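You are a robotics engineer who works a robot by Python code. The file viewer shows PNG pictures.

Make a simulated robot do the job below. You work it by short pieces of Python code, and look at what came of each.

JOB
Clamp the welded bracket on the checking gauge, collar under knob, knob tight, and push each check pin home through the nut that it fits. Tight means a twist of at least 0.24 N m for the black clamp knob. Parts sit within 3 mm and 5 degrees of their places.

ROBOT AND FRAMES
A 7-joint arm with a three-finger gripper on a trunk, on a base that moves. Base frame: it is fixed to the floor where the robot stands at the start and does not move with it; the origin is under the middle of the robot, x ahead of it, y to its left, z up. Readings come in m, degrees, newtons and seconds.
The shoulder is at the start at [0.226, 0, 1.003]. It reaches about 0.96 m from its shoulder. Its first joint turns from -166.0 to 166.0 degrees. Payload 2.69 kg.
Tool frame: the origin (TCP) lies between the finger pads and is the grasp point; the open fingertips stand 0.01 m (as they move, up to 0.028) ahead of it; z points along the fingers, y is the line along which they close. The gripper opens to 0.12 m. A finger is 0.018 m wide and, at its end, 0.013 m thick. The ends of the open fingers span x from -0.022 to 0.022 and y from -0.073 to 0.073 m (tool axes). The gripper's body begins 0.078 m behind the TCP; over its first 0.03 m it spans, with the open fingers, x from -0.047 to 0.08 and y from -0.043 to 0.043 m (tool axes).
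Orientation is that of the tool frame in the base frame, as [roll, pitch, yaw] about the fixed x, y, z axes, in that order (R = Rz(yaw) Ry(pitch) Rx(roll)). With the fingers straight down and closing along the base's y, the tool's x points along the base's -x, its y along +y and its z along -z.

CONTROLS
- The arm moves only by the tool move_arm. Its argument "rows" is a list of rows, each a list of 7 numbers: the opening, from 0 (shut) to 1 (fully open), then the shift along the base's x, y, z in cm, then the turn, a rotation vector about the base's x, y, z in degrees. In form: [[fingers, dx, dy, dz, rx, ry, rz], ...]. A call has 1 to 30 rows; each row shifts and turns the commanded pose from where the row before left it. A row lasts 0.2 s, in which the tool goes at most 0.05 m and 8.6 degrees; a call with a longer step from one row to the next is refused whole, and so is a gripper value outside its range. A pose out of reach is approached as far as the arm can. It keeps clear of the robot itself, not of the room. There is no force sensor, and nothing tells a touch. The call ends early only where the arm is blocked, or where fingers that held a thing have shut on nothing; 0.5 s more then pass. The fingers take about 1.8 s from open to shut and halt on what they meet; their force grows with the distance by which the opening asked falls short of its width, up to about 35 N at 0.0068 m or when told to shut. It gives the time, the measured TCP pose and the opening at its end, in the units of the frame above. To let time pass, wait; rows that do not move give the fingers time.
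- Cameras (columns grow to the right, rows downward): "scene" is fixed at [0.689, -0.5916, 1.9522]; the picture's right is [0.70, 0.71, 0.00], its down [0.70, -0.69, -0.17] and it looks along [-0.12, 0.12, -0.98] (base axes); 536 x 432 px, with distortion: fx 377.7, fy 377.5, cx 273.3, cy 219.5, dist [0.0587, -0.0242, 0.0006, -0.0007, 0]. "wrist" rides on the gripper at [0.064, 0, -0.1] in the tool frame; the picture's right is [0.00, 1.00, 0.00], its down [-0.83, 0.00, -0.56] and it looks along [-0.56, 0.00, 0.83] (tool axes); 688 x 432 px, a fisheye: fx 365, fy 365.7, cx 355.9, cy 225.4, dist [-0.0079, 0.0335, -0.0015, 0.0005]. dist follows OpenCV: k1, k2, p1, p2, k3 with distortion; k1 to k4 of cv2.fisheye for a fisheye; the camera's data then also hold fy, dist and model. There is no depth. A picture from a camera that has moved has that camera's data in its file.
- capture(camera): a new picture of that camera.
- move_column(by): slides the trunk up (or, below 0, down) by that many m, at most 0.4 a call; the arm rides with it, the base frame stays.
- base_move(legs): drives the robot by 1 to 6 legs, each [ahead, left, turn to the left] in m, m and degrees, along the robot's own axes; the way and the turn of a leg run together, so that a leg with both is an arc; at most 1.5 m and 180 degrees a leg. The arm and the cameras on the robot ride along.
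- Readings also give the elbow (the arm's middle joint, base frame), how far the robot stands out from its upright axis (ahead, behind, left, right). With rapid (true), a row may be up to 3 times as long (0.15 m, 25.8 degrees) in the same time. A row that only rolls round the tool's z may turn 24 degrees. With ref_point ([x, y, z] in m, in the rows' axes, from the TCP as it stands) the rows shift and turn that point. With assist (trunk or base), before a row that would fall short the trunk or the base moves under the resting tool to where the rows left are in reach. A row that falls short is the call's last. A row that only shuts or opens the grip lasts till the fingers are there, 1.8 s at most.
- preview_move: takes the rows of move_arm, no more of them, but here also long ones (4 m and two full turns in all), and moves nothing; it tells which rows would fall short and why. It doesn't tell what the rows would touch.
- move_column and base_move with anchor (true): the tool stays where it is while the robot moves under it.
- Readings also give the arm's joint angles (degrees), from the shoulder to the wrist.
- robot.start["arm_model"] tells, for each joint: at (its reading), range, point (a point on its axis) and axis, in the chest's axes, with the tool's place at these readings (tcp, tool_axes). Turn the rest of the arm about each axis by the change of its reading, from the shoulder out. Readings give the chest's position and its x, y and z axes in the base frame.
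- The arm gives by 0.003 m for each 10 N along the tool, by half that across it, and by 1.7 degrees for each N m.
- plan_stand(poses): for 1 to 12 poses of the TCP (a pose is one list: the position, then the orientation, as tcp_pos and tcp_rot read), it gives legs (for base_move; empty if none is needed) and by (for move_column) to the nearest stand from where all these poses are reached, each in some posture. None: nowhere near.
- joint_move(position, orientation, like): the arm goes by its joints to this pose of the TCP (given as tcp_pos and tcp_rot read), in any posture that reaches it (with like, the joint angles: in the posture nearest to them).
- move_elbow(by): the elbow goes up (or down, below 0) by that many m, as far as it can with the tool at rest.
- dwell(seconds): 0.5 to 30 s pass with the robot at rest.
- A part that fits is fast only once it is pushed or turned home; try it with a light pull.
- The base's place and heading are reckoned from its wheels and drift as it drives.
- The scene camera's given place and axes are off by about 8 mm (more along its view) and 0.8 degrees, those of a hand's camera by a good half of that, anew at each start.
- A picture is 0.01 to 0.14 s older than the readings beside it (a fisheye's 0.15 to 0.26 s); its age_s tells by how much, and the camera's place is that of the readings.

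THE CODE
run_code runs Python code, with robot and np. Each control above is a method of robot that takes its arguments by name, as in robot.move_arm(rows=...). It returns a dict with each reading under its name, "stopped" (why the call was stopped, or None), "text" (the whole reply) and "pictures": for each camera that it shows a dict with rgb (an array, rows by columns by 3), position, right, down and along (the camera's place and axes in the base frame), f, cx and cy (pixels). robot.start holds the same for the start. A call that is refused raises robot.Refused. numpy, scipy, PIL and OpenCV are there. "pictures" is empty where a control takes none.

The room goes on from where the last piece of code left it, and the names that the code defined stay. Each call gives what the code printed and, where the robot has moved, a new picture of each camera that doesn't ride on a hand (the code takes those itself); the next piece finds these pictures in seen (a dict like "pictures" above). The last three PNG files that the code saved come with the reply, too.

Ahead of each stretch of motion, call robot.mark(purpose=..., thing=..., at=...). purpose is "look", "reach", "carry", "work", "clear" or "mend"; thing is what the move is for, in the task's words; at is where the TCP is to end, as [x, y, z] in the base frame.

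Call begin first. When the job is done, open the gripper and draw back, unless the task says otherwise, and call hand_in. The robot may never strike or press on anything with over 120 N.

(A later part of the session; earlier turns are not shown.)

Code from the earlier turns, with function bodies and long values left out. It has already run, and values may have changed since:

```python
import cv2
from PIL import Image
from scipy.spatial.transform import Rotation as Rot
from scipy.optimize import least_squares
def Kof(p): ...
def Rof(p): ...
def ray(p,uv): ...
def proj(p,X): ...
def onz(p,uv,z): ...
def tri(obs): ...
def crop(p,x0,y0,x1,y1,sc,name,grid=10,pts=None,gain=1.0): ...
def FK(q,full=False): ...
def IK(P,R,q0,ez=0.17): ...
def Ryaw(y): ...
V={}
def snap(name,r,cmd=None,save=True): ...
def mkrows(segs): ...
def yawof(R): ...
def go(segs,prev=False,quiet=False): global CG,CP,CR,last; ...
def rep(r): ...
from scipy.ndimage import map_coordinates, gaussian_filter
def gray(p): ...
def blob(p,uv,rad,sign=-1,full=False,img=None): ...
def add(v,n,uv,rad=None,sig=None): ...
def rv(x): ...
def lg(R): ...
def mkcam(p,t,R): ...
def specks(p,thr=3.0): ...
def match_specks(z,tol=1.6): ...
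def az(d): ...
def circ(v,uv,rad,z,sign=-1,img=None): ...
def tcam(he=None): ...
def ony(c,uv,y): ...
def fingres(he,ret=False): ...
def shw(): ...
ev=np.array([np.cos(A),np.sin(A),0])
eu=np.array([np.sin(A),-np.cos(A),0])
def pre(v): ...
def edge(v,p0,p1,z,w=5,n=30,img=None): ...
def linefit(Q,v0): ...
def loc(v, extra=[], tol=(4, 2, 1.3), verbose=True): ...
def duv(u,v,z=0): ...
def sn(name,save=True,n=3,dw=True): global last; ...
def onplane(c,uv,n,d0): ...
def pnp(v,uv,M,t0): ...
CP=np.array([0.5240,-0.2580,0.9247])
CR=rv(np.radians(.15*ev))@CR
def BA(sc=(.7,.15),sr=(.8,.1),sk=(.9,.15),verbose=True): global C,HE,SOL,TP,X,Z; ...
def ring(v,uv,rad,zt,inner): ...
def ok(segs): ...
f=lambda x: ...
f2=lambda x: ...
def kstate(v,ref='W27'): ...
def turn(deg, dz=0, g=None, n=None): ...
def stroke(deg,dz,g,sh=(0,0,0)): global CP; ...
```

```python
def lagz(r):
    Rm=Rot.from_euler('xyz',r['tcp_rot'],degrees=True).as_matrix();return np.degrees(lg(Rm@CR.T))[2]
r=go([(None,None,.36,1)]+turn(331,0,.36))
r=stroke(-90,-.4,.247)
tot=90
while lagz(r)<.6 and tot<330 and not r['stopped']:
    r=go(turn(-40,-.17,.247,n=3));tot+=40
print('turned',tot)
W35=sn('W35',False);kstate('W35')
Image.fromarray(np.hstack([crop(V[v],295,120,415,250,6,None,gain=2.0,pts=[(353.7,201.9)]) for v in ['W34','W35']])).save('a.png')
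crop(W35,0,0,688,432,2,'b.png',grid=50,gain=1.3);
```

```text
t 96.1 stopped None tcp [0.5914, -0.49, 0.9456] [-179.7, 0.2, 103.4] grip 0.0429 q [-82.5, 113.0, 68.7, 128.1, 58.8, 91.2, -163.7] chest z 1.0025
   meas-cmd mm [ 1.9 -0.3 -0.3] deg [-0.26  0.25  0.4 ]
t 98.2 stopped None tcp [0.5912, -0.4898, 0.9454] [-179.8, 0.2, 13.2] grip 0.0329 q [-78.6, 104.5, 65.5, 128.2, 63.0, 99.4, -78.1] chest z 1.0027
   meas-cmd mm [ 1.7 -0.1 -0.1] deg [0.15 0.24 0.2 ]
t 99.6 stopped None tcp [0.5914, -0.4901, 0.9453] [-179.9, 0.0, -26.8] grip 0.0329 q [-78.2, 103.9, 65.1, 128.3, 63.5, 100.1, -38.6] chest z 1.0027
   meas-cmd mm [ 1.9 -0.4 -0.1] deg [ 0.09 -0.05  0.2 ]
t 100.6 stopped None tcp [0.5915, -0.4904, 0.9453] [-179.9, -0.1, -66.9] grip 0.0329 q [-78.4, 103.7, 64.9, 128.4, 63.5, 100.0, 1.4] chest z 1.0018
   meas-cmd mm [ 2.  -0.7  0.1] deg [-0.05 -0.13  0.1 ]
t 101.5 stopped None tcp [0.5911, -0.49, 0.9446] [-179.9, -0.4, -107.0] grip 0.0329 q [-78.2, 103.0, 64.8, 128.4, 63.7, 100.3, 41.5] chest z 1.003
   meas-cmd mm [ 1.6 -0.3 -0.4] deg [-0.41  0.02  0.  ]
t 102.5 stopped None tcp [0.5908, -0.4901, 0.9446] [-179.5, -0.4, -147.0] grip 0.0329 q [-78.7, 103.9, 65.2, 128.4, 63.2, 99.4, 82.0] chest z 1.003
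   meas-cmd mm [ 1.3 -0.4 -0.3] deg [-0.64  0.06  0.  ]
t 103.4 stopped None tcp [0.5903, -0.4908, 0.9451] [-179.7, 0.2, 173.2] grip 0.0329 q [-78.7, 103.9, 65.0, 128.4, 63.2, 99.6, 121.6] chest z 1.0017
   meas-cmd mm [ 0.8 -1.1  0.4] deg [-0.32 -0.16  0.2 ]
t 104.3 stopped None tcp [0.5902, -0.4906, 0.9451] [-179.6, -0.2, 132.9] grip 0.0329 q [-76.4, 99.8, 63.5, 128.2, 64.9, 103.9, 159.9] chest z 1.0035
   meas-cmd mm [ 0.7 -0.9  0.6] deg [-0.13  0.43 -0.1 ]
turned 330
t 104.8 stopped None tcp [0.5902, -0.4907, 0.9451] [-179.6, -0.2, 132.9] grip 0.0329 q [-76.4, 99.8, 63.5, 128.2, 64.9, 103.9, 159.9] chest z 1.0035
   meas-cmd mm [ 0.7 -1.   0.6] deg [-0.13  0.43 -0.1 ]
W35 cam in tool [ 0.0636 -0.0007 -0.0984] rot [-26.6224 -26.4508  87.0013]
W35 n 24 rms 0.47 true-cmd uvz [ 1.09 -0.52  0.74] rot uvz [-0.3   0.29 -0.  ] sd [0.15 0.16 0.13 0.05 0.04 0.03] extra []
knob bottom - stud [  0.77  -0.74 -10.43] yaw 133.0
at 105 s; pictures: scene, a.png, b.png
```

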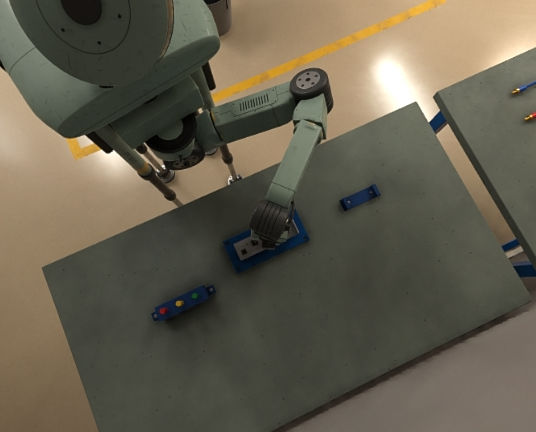

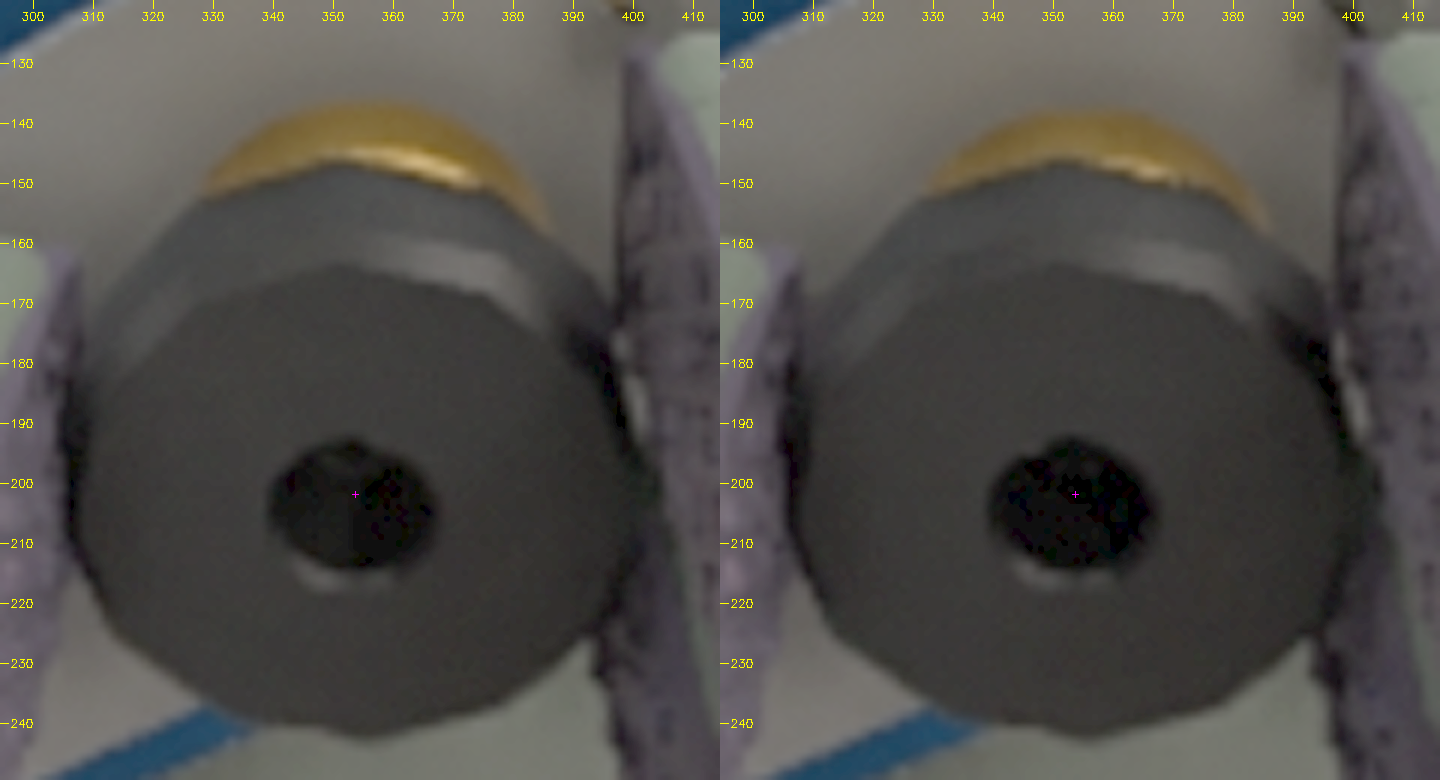

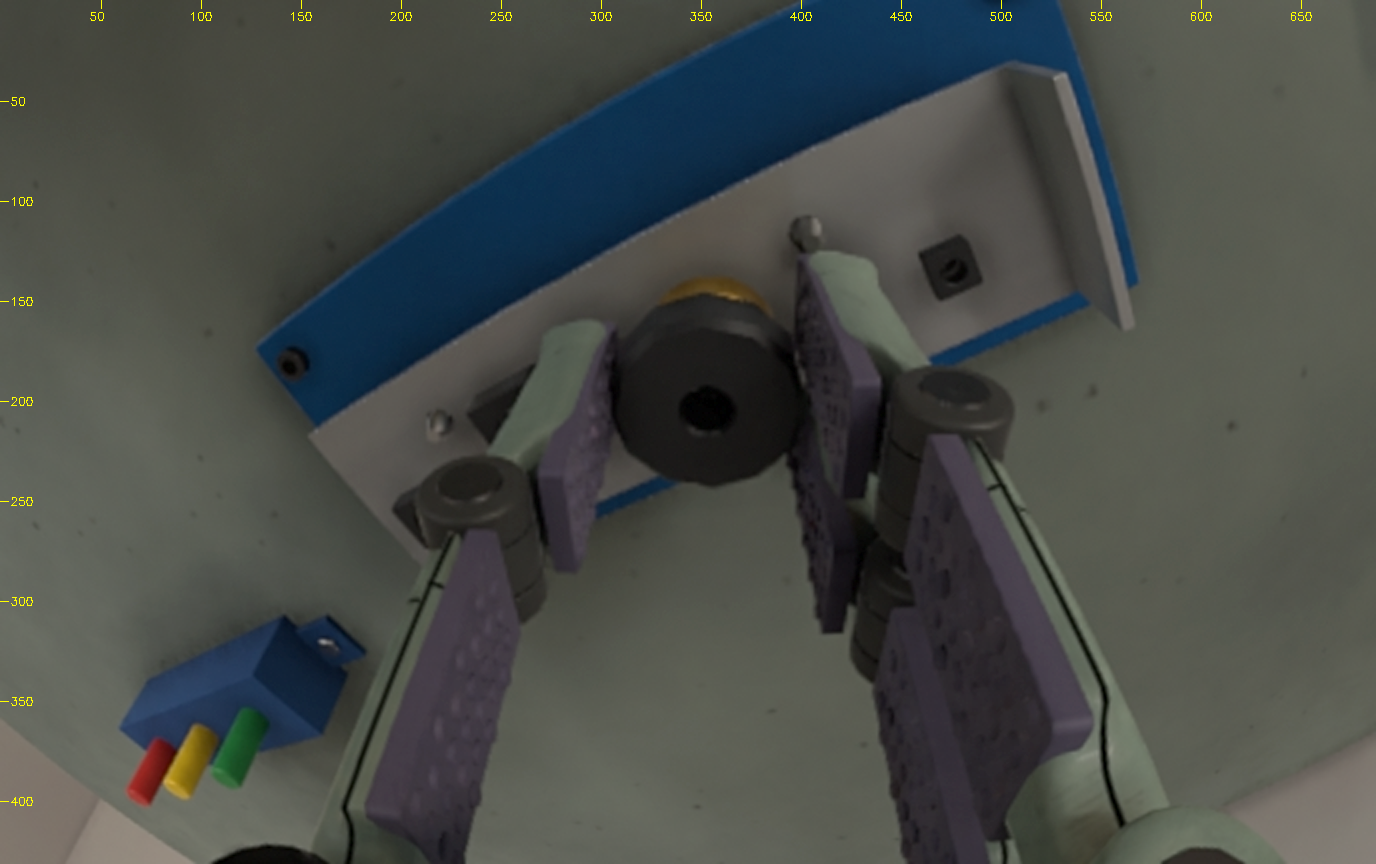

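```python
r=go([(None,None,.36,1)]+turn(331,0,.36))
r=stroke(-30,-.1,.24)
tot=30;g0=r['grip_width']
while lagz(r)<.55 and abs(r['grip_width']-g0)<.0005 and tot<330 and not r['stopped']:
    r=go(turn(-30,-.1,.24,n=2));tot+=30
print('turned',tot)
W36=sn('W36',False);kstate('W36')
Image.fromarray(np.hstack([crop(V[v],295,120,415,250,6,None,gain=2.0,pts=[(353.7,201.9)]) for v in ['W35','W36']])).save('a.png')
crop(W36,0,0,688,432,2,'b.png',grid=50,gain=1.3);
```

```text
t 109.0 stopped None tcp [0.5915, -0.4896, 0.9461] [-179.9, 0.1, 104.3] grip 0.0428 q [-82.4, 112.9, 68.5, 128.3, 59.0, 91.4, -164.8] chest z 1.0024
   meas-cmd mm [2.  0.1 1.6] deg [-0.12  0.07  0.3 ]
t 110.6 stopped None tcp [0.5891, -0.4887, 0.9456] [-179.9, 0.0, 74.0] grip 0.0328 q [-79.8, 106.8, 66.3, 128.4, 62.0, 97.1, -137.9] chest z 1.0039
   meas-cmd mm [-0.4  1.   1.2] deg [0.03 0.1  0.  ]
t 111.4 stopped None tcp [0.5893, -0.4885, 0.9455] [-179.8, 0.2, 44.1] grip 0.0328 q [-78.6, 104.5, 65.3, 128.2, 62.9, 99.5, -109.1] chest z 1.0029
   meas-cmd mm [-0.2  1.2  1.2] deg [0.   0.28 0.1 ]
t 112.2 stopped None tcp [0.5896, -0.4883, 0.9454] [-179.8, 0.3, 13.8] grip 0.0328 q [-78.2, 103.7, 65.2, 128.1, 63.3, 100.3, -79.2] chest z 1.0034
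   meas-cmd mm [0.1 1.4 1.2] deg [ 0.12  0.34 -0.2 ]
t 113.6 stopped None tcp [0.59, -0.4893, 0.946] [-179.8, 0.0, -16.0] grip 0.0328 q [-79.1, 105.6, 65.9, 128.5, 62.8, 98.3, -48.5] chest z 1.0039
   meas-cmd mm [0.5 0.4 1.9] deg [ 0.19 -0.06  0.  ]
t 114.5 stopped None tcp [0.5902, -0.4895, 0.9459] [-179.8, -0.1, -45.8] grip 0.0328 q [-78.2, 103.5, 64.9, 128.4, 63.8, 100.3, -19.7] chest z 1.0033
   meas-cmd mm [0.7 0.2 1.9] deg [ 0.07 -0.21  0.2 ]
t 115.4 stopped None tcp [0.5898, -0.4907, 0.9462] [180.0, -0.4, -75.8] grip 0.0328 q [-79.2, 105.1, 65.6, 128.4, 62.7, 98.3, 11.2] chest z 1.0024
   meas-cmd mm [ 0.3 -1.   2.3] deg [-0.39 -0.1   0.2 ]
t 116.2 stopped None tcp [0.5898, -0.4903, 0.9452] [179.9, 0.0, -105.5] grip 0.0328 q [-77.8, 103.0, 64.8, 128.1, 63.7, 100.9, 39.9] chest z 1.0018
   meas-cmd mm [ 0.3 -0.6  1.4] deg [0.03 0.1  0.5 ]
t 117.1 stopped None tcp [0.5896, -0.4905, 0.9451] [-179.9, 0.3, -135.7] grip 0.0328 q [-78.5, 104.3, 65.3, 128.4, 63.3, 99.4, 70.5] chest z 1.0028
   meas-cmd mm [ 0.1 -0.8  1.4] deg [ 0.14 -0.28  0.3 ]
t 117.9 stopped None tcp [0.5898, -0.4905, 0.9449] [-179.8, -0.2, -165.3] grip 0.0328 q [-78.3, 104.0, 65.3, 128.2, 63.2, 99.8, 100.1] chest z 1.0024
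   meas-cmd mm [ 0.3 -0.8  1.3] deg [-0.24  0.14  0.7 ]
turned 270
t 118.4 stopped None tcp [0.5898, -0.4905, 0.9449] [-179.8, -0.2, -165.4] grip 0.0328 q [-78.3, 104.0, 65.3, 128.2, 63.2, 99.8, 100.2] chest z 1.0025
   meas-cmd mm [ 0.3 -0.8  1.3] deg [-0.24  0.14  0.6 ]
W36 cam in tool [ 0.0633 -0.0019 -0.0988] rot [-26.5974 -26.2549  86.9334]
W36 n 22 rms 0.41 true-cmd uvz [1.74 0.19 1.45] rot uvz [-0.14  0.1   0.79] sd [0.16 0.18 0.19 0.05 0.06 0.03] extra []
knob bottom - stud [  0.97   0.25 -10.62] yaw 194.79
at 118 s; pictures: scene, a.png, b.png
```

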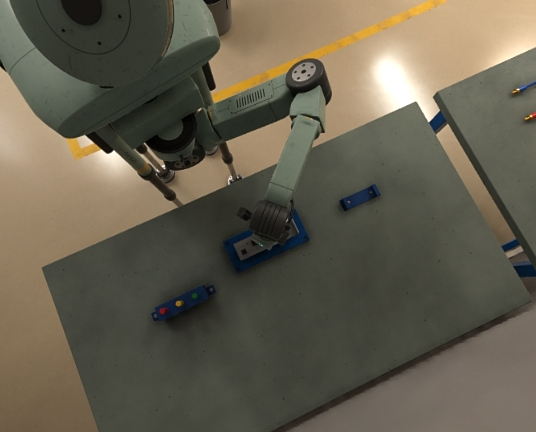

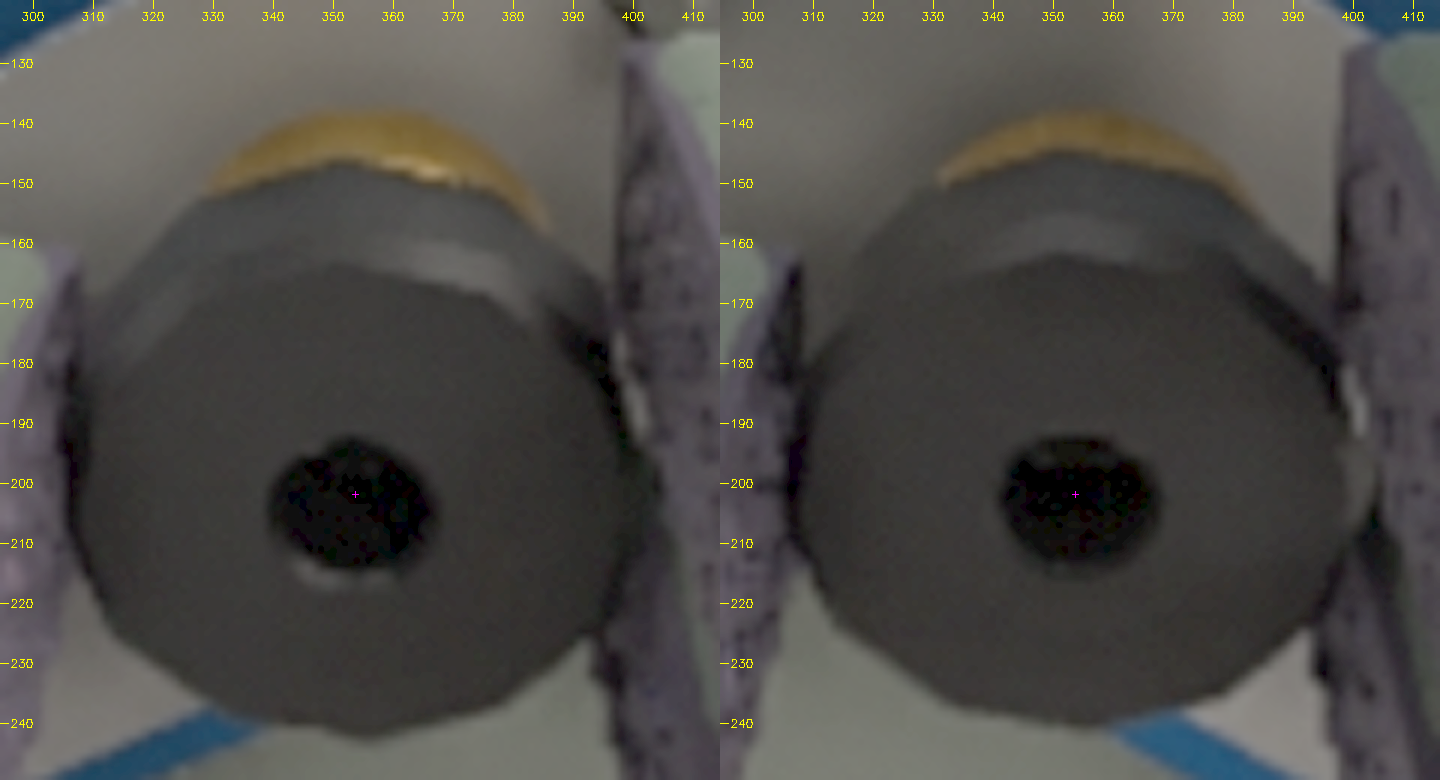

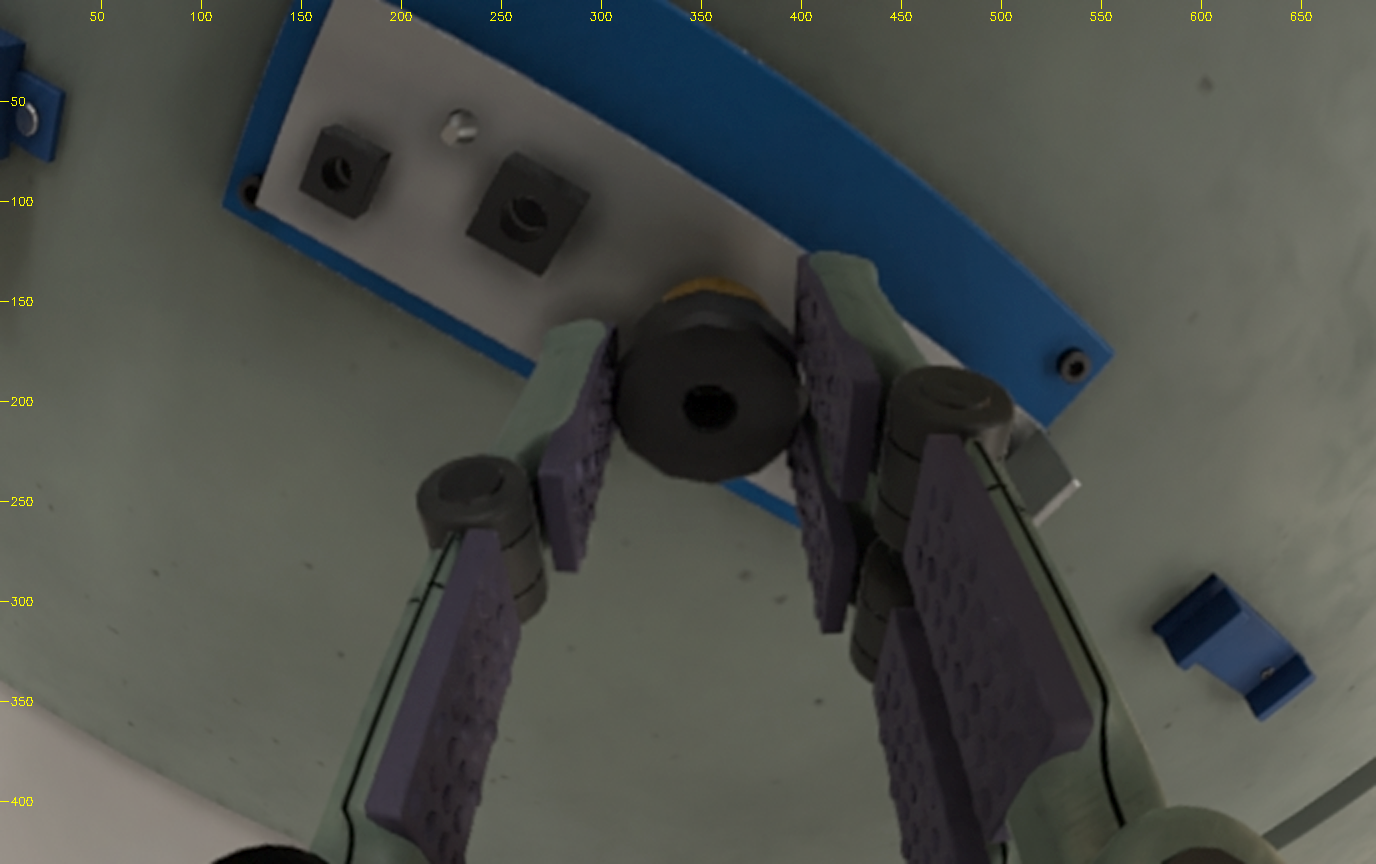

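```python
r=go(turn(-14,0,.24,n=2))
W37=sn('W37',False);kstate('W37')
Image.fromarray(np.hstack([crop(V[v],295,120,415,250,6,None,gain=2.0,pts=[(353.7,201.9)]) for v in ['W36','W37']])).save('a.png')
```

```text
t 119.2 stopped None tcp [0.5901, -0.4885, 0.9446] [-179.8, 0.0, -179.6] grip 0.0328 q [-78.9, 104.8, 65.6, 128.5, 63.0, 98.8, 114.7] chest z 1.0033
   meas-cmd mm [0.6 1.2 1. ] deg [-0.2 -0.   0.4]
t 119.7 stopped None tcp [0.5902, -0.4886, 0.9446] [-179.9, 0.0, -180.0] grip 0.0328 q [-78.9, 104.7, 65.6, 128.5, 63.0, 98.8, 115.1] chest z 1.0032
   meas-cmd mm [0.7 1.1 1. ] deg [-0.1  0.   0. ]
W37 cam in tool [ 0.0642 -0.0025 -0.0997] rot [-26.6456 -26.4117  86.6862]
W37 n 23 rms 0.83 true-cmd uvz [1.23 0.36 1.44] rot uvz [-0.09 -0.09  0.25] sd [0.14 0.17 0.14 0.04 0.05 0.03] extra []
knob bottom - stud [  0.72   0.46 -10.63] yaw 180.25
at 120 s; pictures: scene, a.png
```

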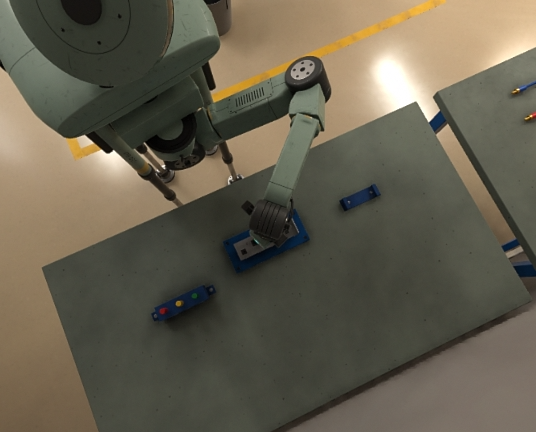

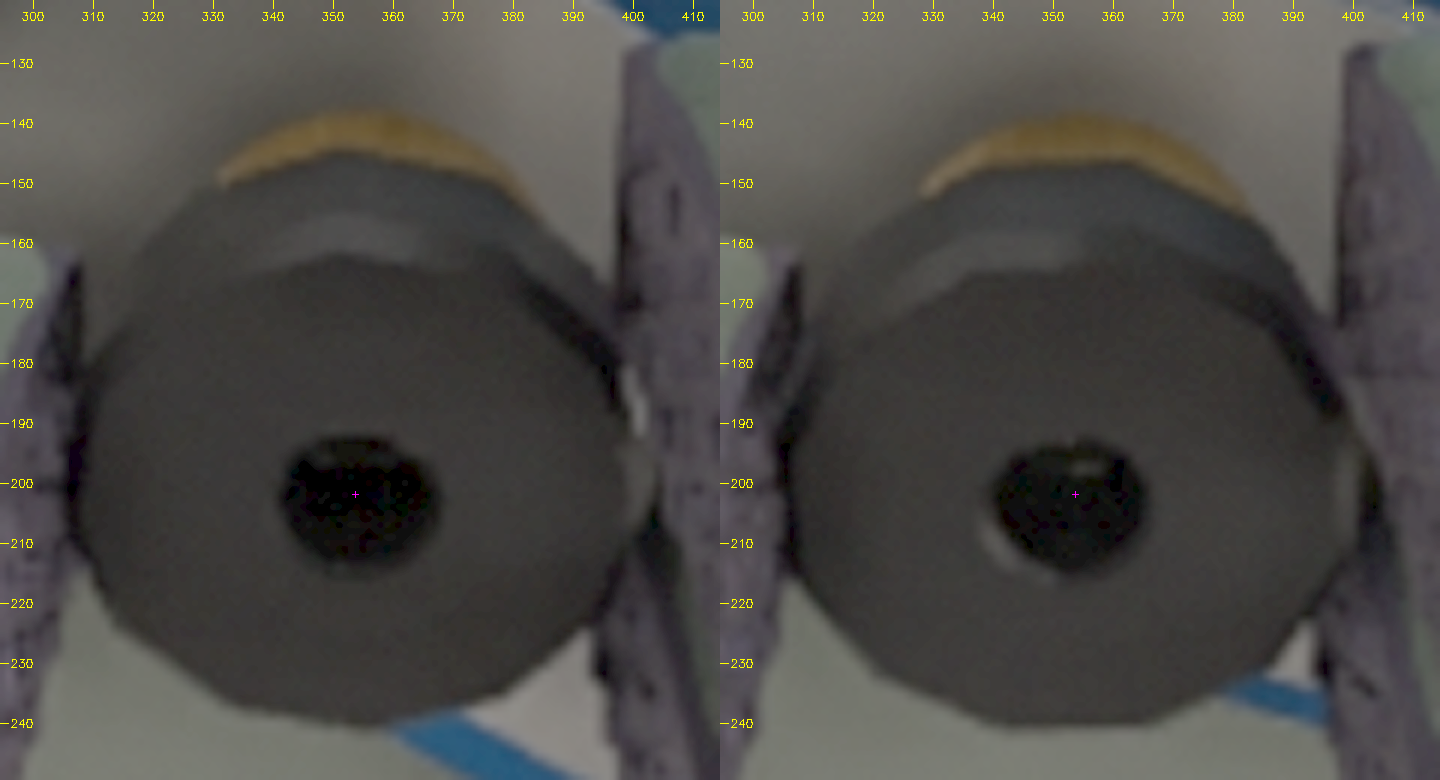

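```python
def kang(v):
    # direction of the knob's corners (deg, mod 30, base frame) from its outline on the far side
    p=V[v];c=tcam();g=gaussian_filter(gray(p),.6);best=[]
    pts=[]
    for a in np.radians(np.arange(35,146,2)):
        rr=np.arange(28,52,.1);x=353.5+rr*np.cos(a)*1.18;y=203+rr*np.sin(a)
        im=p['rgb'].astype(float);val=np.array([map_coordinates(im[...,k],[y,x],order=1) for k in range(3)]);d=np.abs(val-val[:,:30].mean(1)[:,None]).max(0)
        i=np.argmax(d>10);j=np.argmax(d>d[i:i+25].max()/2);pts.append((x[j],y[j]))
    P=onz(c,np.array(pts),.0135)[:,:2]*1000
    def f(x):
        d=P-x[:2];a=(np.degrees(np.arctan2(d[:,1],d[:,0]))-x[3])%30-15;return np.linalg.norm(d,axis=1)*np.cos(np.radians(a))-x[2]
    o=min([least_squares(f,[0,.5,15,a0],loss='cauchy',f_scale=.08) for a0 in (0,7,15,22)],key=lambda o:o.cost)
    rel=(-o.x[3]+15)%30-15;print(v,'corner rel. to hand',round(rel,1),'abs mod 30',round((yawof(TP[v][1])+rel)%30,1),o.x[:3].round(2))
for v in ['W28','W30','W31','W32','W33','W34','W35','W36','W37']: kang(v)
r=go([(None,None,0,1)]+turn(-18,0,0,n=5))
W38=sn('W38',False);kstate('W38');kang('W38')
Image.fromarray(np.hstack([crop(V[v],295,120,415,250,6,None,gain=2.0,pts=[(353.7,201.9)]) for v in ['W37','W38']])).save('a.png')
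```

```text
W28 corner rel. to hand -1.2 abs mod 30 3.7 [-0.14  0.63 14.61]
W30 corner rel. to hand 1.3 abs mod 30 9.7 [ 1.43  0.68 16.23]
W31 corner rel. to hand -0.1 abs mod 30 10.1 [ 0.21 -0.71 17.13]
W32 corner rel. to hand 3.2 abs mod 30 13.2 [ 0.4   0.46 16.7 ]
W33 corner rel. to hand 1.1 abs mod 30 12.0 [ 0.89  0.46 16.99]
W34 corner rel. to hand 3.0 abs mod 30 14.8 [ 0.42  0.55 16.86]
W35 corner rel. to hand 2.8 abs mod 30 15.8 [ 0.4   0.52 16.81]
W36 corner rel. to hand 2.6 abs mod 30 17.3 [ 0.7   0.59 16.37]
W37 corner rel. to hand -13.3 abs mod 30 17.0 [ 0.58  0.09 16.6 ]
t 121.4 stopped None tcp [0.5899, -0.489, 0.9444] [-179.7, -0.3, 162.7] grip 0.0328 q [-78.9, 105.0, 65.8, 128.3, 62.7, 98.7, 132.5] chest z 1.0031
   meas-cmd mm [0.4 0.7 0.8] deg [-0.19  0.38  0.7 ]
t 121.9 stopped None tcp [0.5899, -0.4889, 0.9444] [-179.7, -0.3, 162.6] grip 0.0328 q [-78.8, 105.0, 65.8, 128.3, 62.7, 98.7, 132.7] chest z 1.0031
   meas-cmd mm [0.4 0.8 0.8] deg [-0.19  0.38  0.6 ]
W38 cam in tool [ 0.0638 -0.0039 -0.0994] rot [-26.562  -26.417   86.9969]
W38 n 27 rms 0.69 true-cmd uvz [ 1.05 -0.34  1.22] rot uvz [-0.17  0.18  0.74] sd [0.15 0.14 0.13 0.04 0.05 0.03] extra []
knob bottom - stud [  0.54  -0.31 -10.85] yaw 162.74
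W38 corner rel. to hand 4.4 abs mod 30 17.1 [ 0.17  0.63 16.67]
at 122 s; pictures: scene, a.png
```

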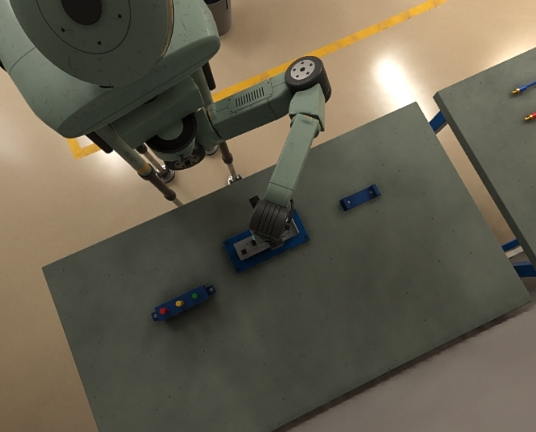

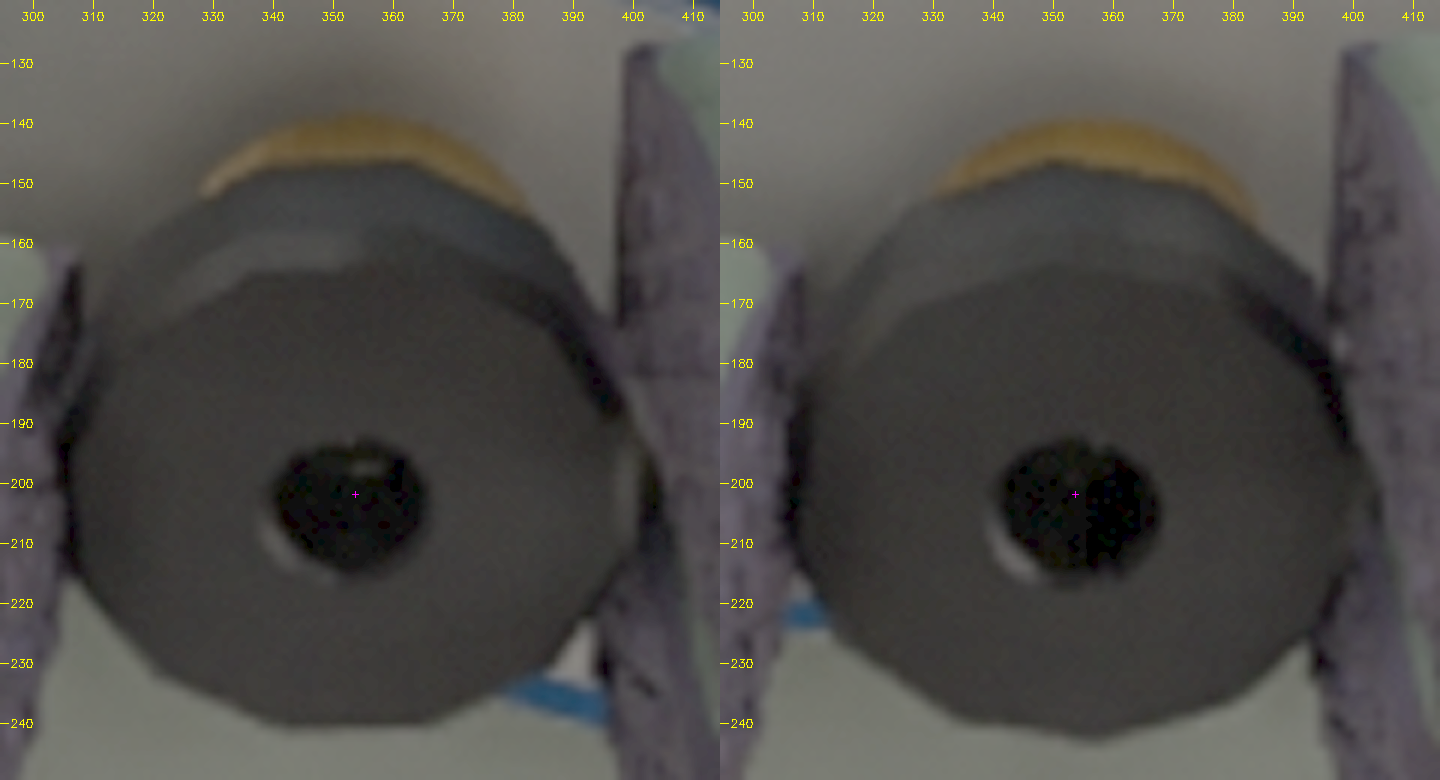

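```python
r=go(turn(-6,0,0,n=3))
W39=sn('W39',False);kstate('W39');kang('W39')
Image.fromarray(np.hstack([crop(V[v],295,120,415,250,6,None,gain=2.0,pts=[(353.7,201.9)]) for v in ['W38','W39']])).save('a.png')
```

```text
t 122.8 stopped None tcp [0.5888, -0.4895, 0.9452] [-179.7, 0.0, 156.9] grip 0.0328 q [-78.6, 103.6, 65.1, 128.5, 63.3, 99.7, 137.9] chest z 1.0031
   meas-cmd mm [-0.7  0.2  1.6] deg [-0.28  0.12  0.9 ]
t 123.3 stopped None tcp [0.5888, -0.4895, 0.9452] [-179.5, 0.0, 156.6] grip 0.0328 q [-78.6, 103.6, 65.1, 128.5, 63.3, 99.8, 138.0] chest z 1.0031
   meas-cmd mm [-0.7  0.2  1.6] deg [-0.46  0.2   0.6 ]
W39 cam in tool [ 0.0634 -0.0015 -0.099 ] rot [-26.6289 -26.2775  86.8252]
W39 n 24 rms 0.62 true-cmd uvz [0.46 0.17 1.25] rot uvz [-0.38  0.06  0.87] sd [0.17 0.16 0.15 0.04 0.05 0.03] extra []
knob bottom - stud [  0.08   0.05 -10.82] yaw 156.87
W39 corner rel. to hand 9.6 abs mod 30 16.5 [-0.56  0.48 16.57]
at 123 s; pictures: scene, a.png
```

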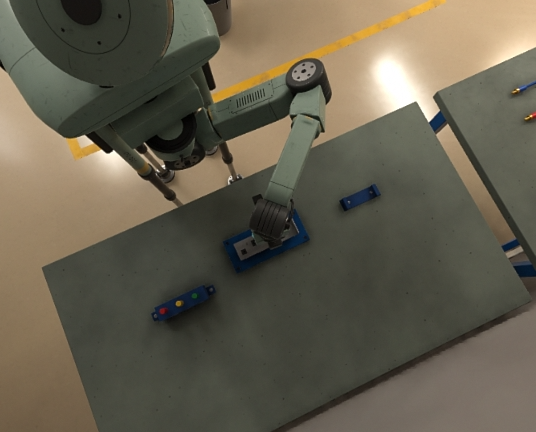

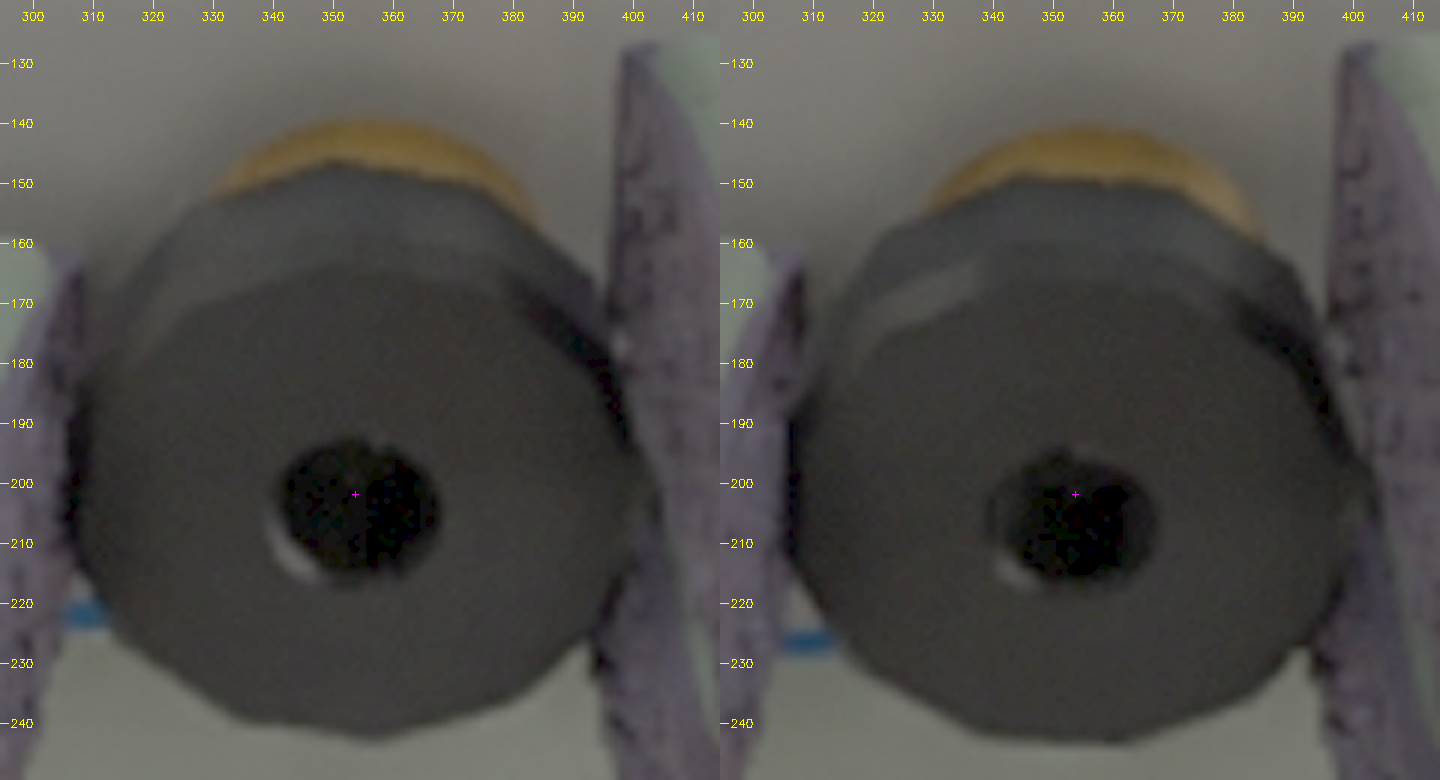

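```python
robot.mark(purpose='clear',thing='black clamp knob',at=list(CP+duv(0,0,30)))
r=go([(None,None,.38,1)])
W40=sn('W40',True);kstate('W40');kang('W40')
print('spring back',np.degrees(lg(TP['W39'][1]@TP['W40'][1].T)))
```

```text
t 123.8 stopped None tcp [0.5905, -0.4894, 0.9446] [-179.8, 0.0, 156.1] grip 0.0455 q [-78.6, 103.5, 65.1, 128.4, 63.4, 99.9, 138.7] chest z 1.0031
   meas-cmd mm [1.  0.3 1. ] deg [-0.18  0.08  0.1 ]
t 124.3 stopped None tcp [0.5904, -0.4895, 0.9445] [-179.8, 0.0, 156.1] grip 0.0455 q [-78.6, 103.5, 65.1, 128.4, 63.4, 99.9, 138.7] chest z 1.0031
   meas-cmd mm [0.9 0.2 0.9] deg [-0.18  0.08  0.1 ]
W40 cam in tool [ 0.0641 -0.0003 -0.0992] rot [-26.3615 -26.3529  86.7836]
W40 n 25 rms 0.68 true-cmd uvz [0.83 0.91 1.24] rot uvz [-0.29 -0.01  0.33] sd [0.16 0.17 0.15 0.05 0.05 0.03] extra []
knob bottom - stud [  0.5    0.84 -10.83] yaw 156.33
W40 corner rel. to hand 9.8 abs mod 30 16.2 [-0.28 -0.66 16.46]
spring back [-0.0585  0.0955  0.5424]
at 124 s; pictures: scene, W40.png
```

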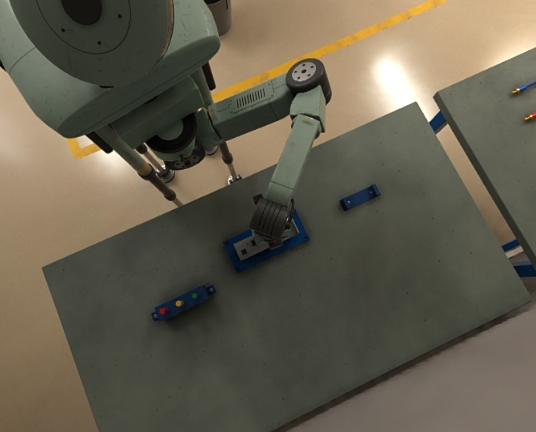

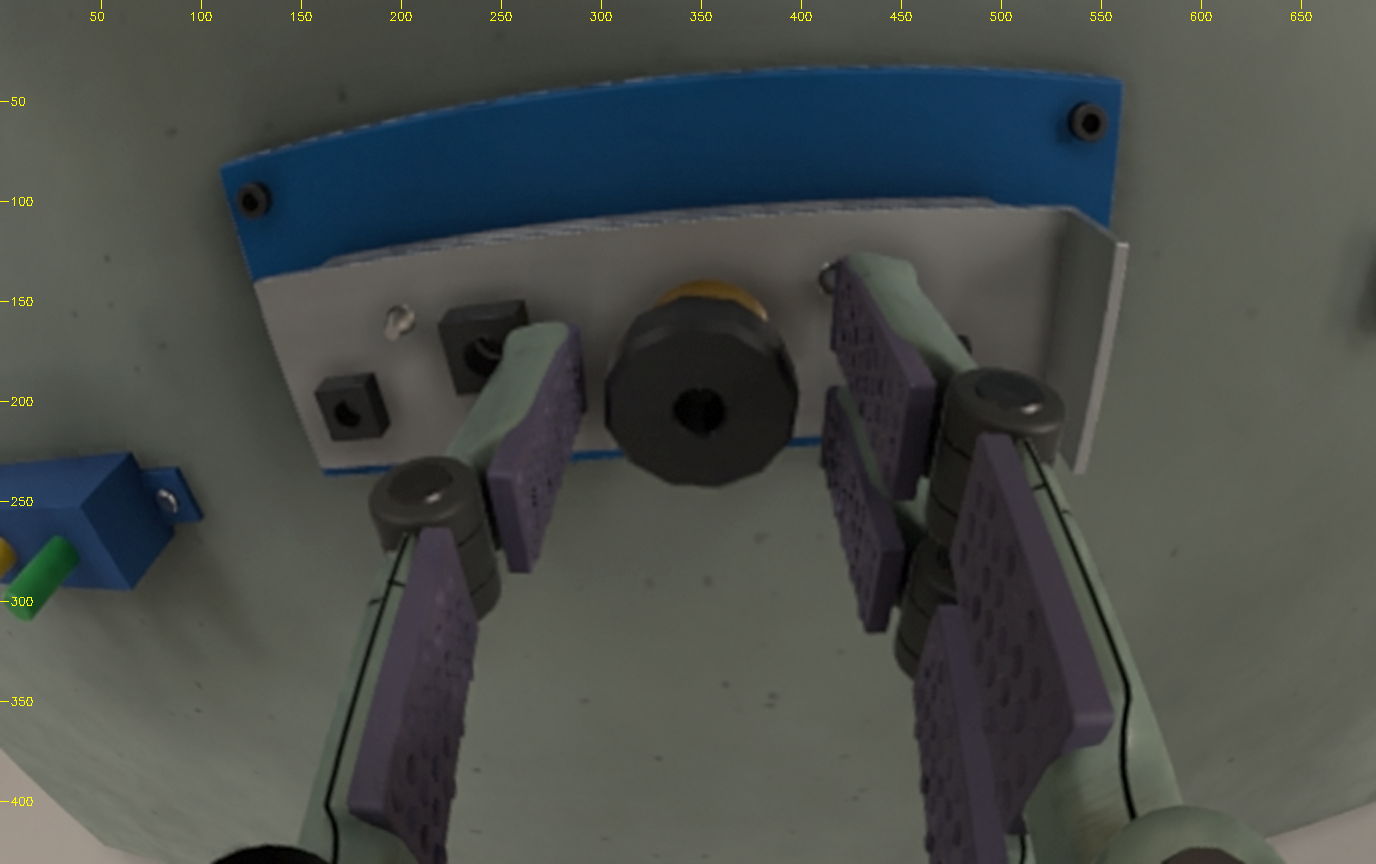

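```python
zg=Z['gtop']+.0025
N0={'NA':np.r_[X['gA'][:2],zg+.0065],'NB':np.r_[X['gB'][:2],zg+.008],'NC':np.r_[X['gC'][:2],zg+.0045]}
def rect(v,P,half=12,res=.08,gain=2.0,marks=True):
    a=np.arange(-half,half,res)+res/2;U,Vv=np.meshgrid(a,-a)
    Q=P+(U[...,None]*eu+Vv[...,None]*ev)/1000;uv=proj(C[v],Q.reshape(-1,3)).reshape(*U.shape,2).astype(np.float32)
    im=cv2.remap(V[v]['rgb'],uv[...,0],uv[...,1],cv2.INTER_CUBIC);im=np.clip(255*(im/255.)**(1/gain),0,255).astype(np.uint8)
    if marks:
        n=len(a);cv2.drawMarker(im,(n//2,n//2),(255,0,255),cv2.MARKER_CROSS,9,1);cv2.putText(im,v,(3,14),0,.5,(255,255,0),1)
        for k in range(-half+1,half):
            q=int(n/2+k/res);cv2.line(im,(q,n-1),(q,n-(10 if k%5==0 else 5)),(255,255,0),1);cv2.line(im,(n-1,q),(n-(10 if k%5==0 else 5),q),(255,255,0),1)
    return im
sets={'NA':['W27','W29','W36','W37','W40'],'NB':['W13','W20','W23','W36','W37'],'NC':['W13','W23','W27','W29','W35']}
Image.fromarray(np.vstack([np.hstack([rect(v,N0[n]) for v in sets[n]]) for n in sets])).save('a.png')
```

```text
at 124 s; pictures: a.png
```

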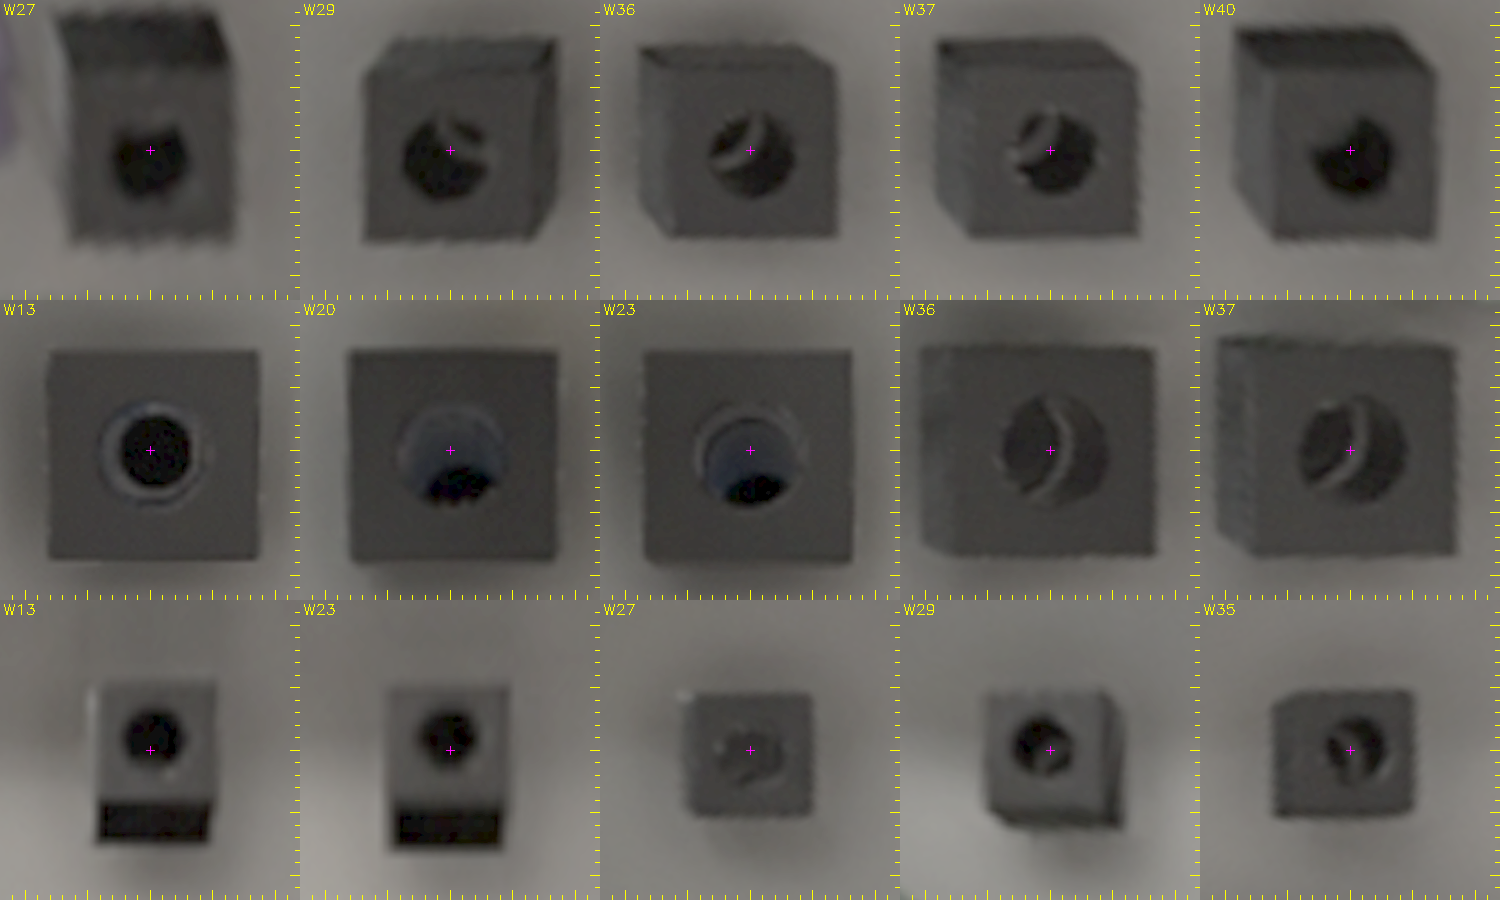

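```python
offs={'NA':{'W27':(.1,-.55),'W29':(-.25,-.55),'W36':(.25,-.3),'W37':(.4,-.3),'W40':(.3,-.5)},'NB':{'W20':(.3,-.5),'W23':(-.1,-.5),'W36':(.2,-.15),'W37':(.3,-.15)},'NC':{'W23':(-.15,.9),'W27':(.1,-.35),'W29':(-.5,.25),'W35':(.4,-.1)}}
for n in offs:
    for v,(a,b) in offs[n].items(): add(v,n,proj(C[v],N0[n]+duv(a,b)),sig=.35)
add('W27','NB',(310.3,237.3));add('W20','NC',(342.7,257.3),3.7,.4)
for v,n,uv in [('W29','b4',(164.7,92.5)),('W29','b2',(572.5,58.3)),('W35','b1',(144.7,182.5)),('W36','b3',(538,184)),('W40','b1',(125,100.5)),('W40','b3',(545.3,61.3)),('W27','b4',(509.2,7.2))]: add(v,n,uv)
for v in ['W28','W30','W31','W32','W33','W34','W38','W39']: C.pop(v,None)
tg=np.r_[X['grn'][:2],0.975]+duv(-.7,-.3)
robot.mark(purpose='reach',thing='green check pin',at=[X['grn'][0],X['grn'][1],0.932])
seg=[(CP+duv(0,-2,24),162,.38,2,'i'),(CP+duv(6,-28,40),178,.36,2),(tg+duv(-6,28,10),235,.3,7),(tg,250.3,.28,3,'o')]
go(seg,prev=True)
if ok(seg):
    r=go(seg);W41=sn('W41',True);t,R=loc('W41',tol=(8,4,2,1.3))
    Image.fromarray(np.hstack([rect('W41',X[n],gain=1.2) for n in ['grn','yel']]+[rect('W35',X[n],gain=1.2) for n in ['grn','yel','red']])).save('a.png')
```

```text
14 2.7959157361439706 8.142857142857144
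every row is in reach
every row is in reach
t 127.5 stopped None tcp [0.5664, -0.7408, 0.9765] [-179.8, 0.2, -109.7] grip 0.0351 q [-35.5, 114.0, 71.0, 115.0, 60.5, 95.8, 14.8] chest z 1.0028
   meas-cmd mm [1.6 0.6 1.5] deg [ 0.12 -0.26 -0.  ]
t 128.0 stopped None tcp [0.5665, -0.7404, 0.9767] [-179.8, 0.1, -109.8] grip 0.0351 q [-35.6, 113.9, 70.9, 115.0, 60.5, 95.7, 14.9] chest z 1.0028
   meas-cmd mm [1.7 1.  1.7] deg [ 0.03 -0.22 -0.1 ]
W41 cam in tool [ 0.065  -0.0005 -0.1004] rot [-26.5134 -26.3112  86.9028]
W41 n 29 rms 0.44 true-cmd uvz [0.88 1.57 2.17] rot uvz [ 0.11 -0.25  0.09] sd [0.17 0.15 0.11 0.05 0.04 0.02] extra []
at 128 s; pictures: scene, W41.png, a.png
```

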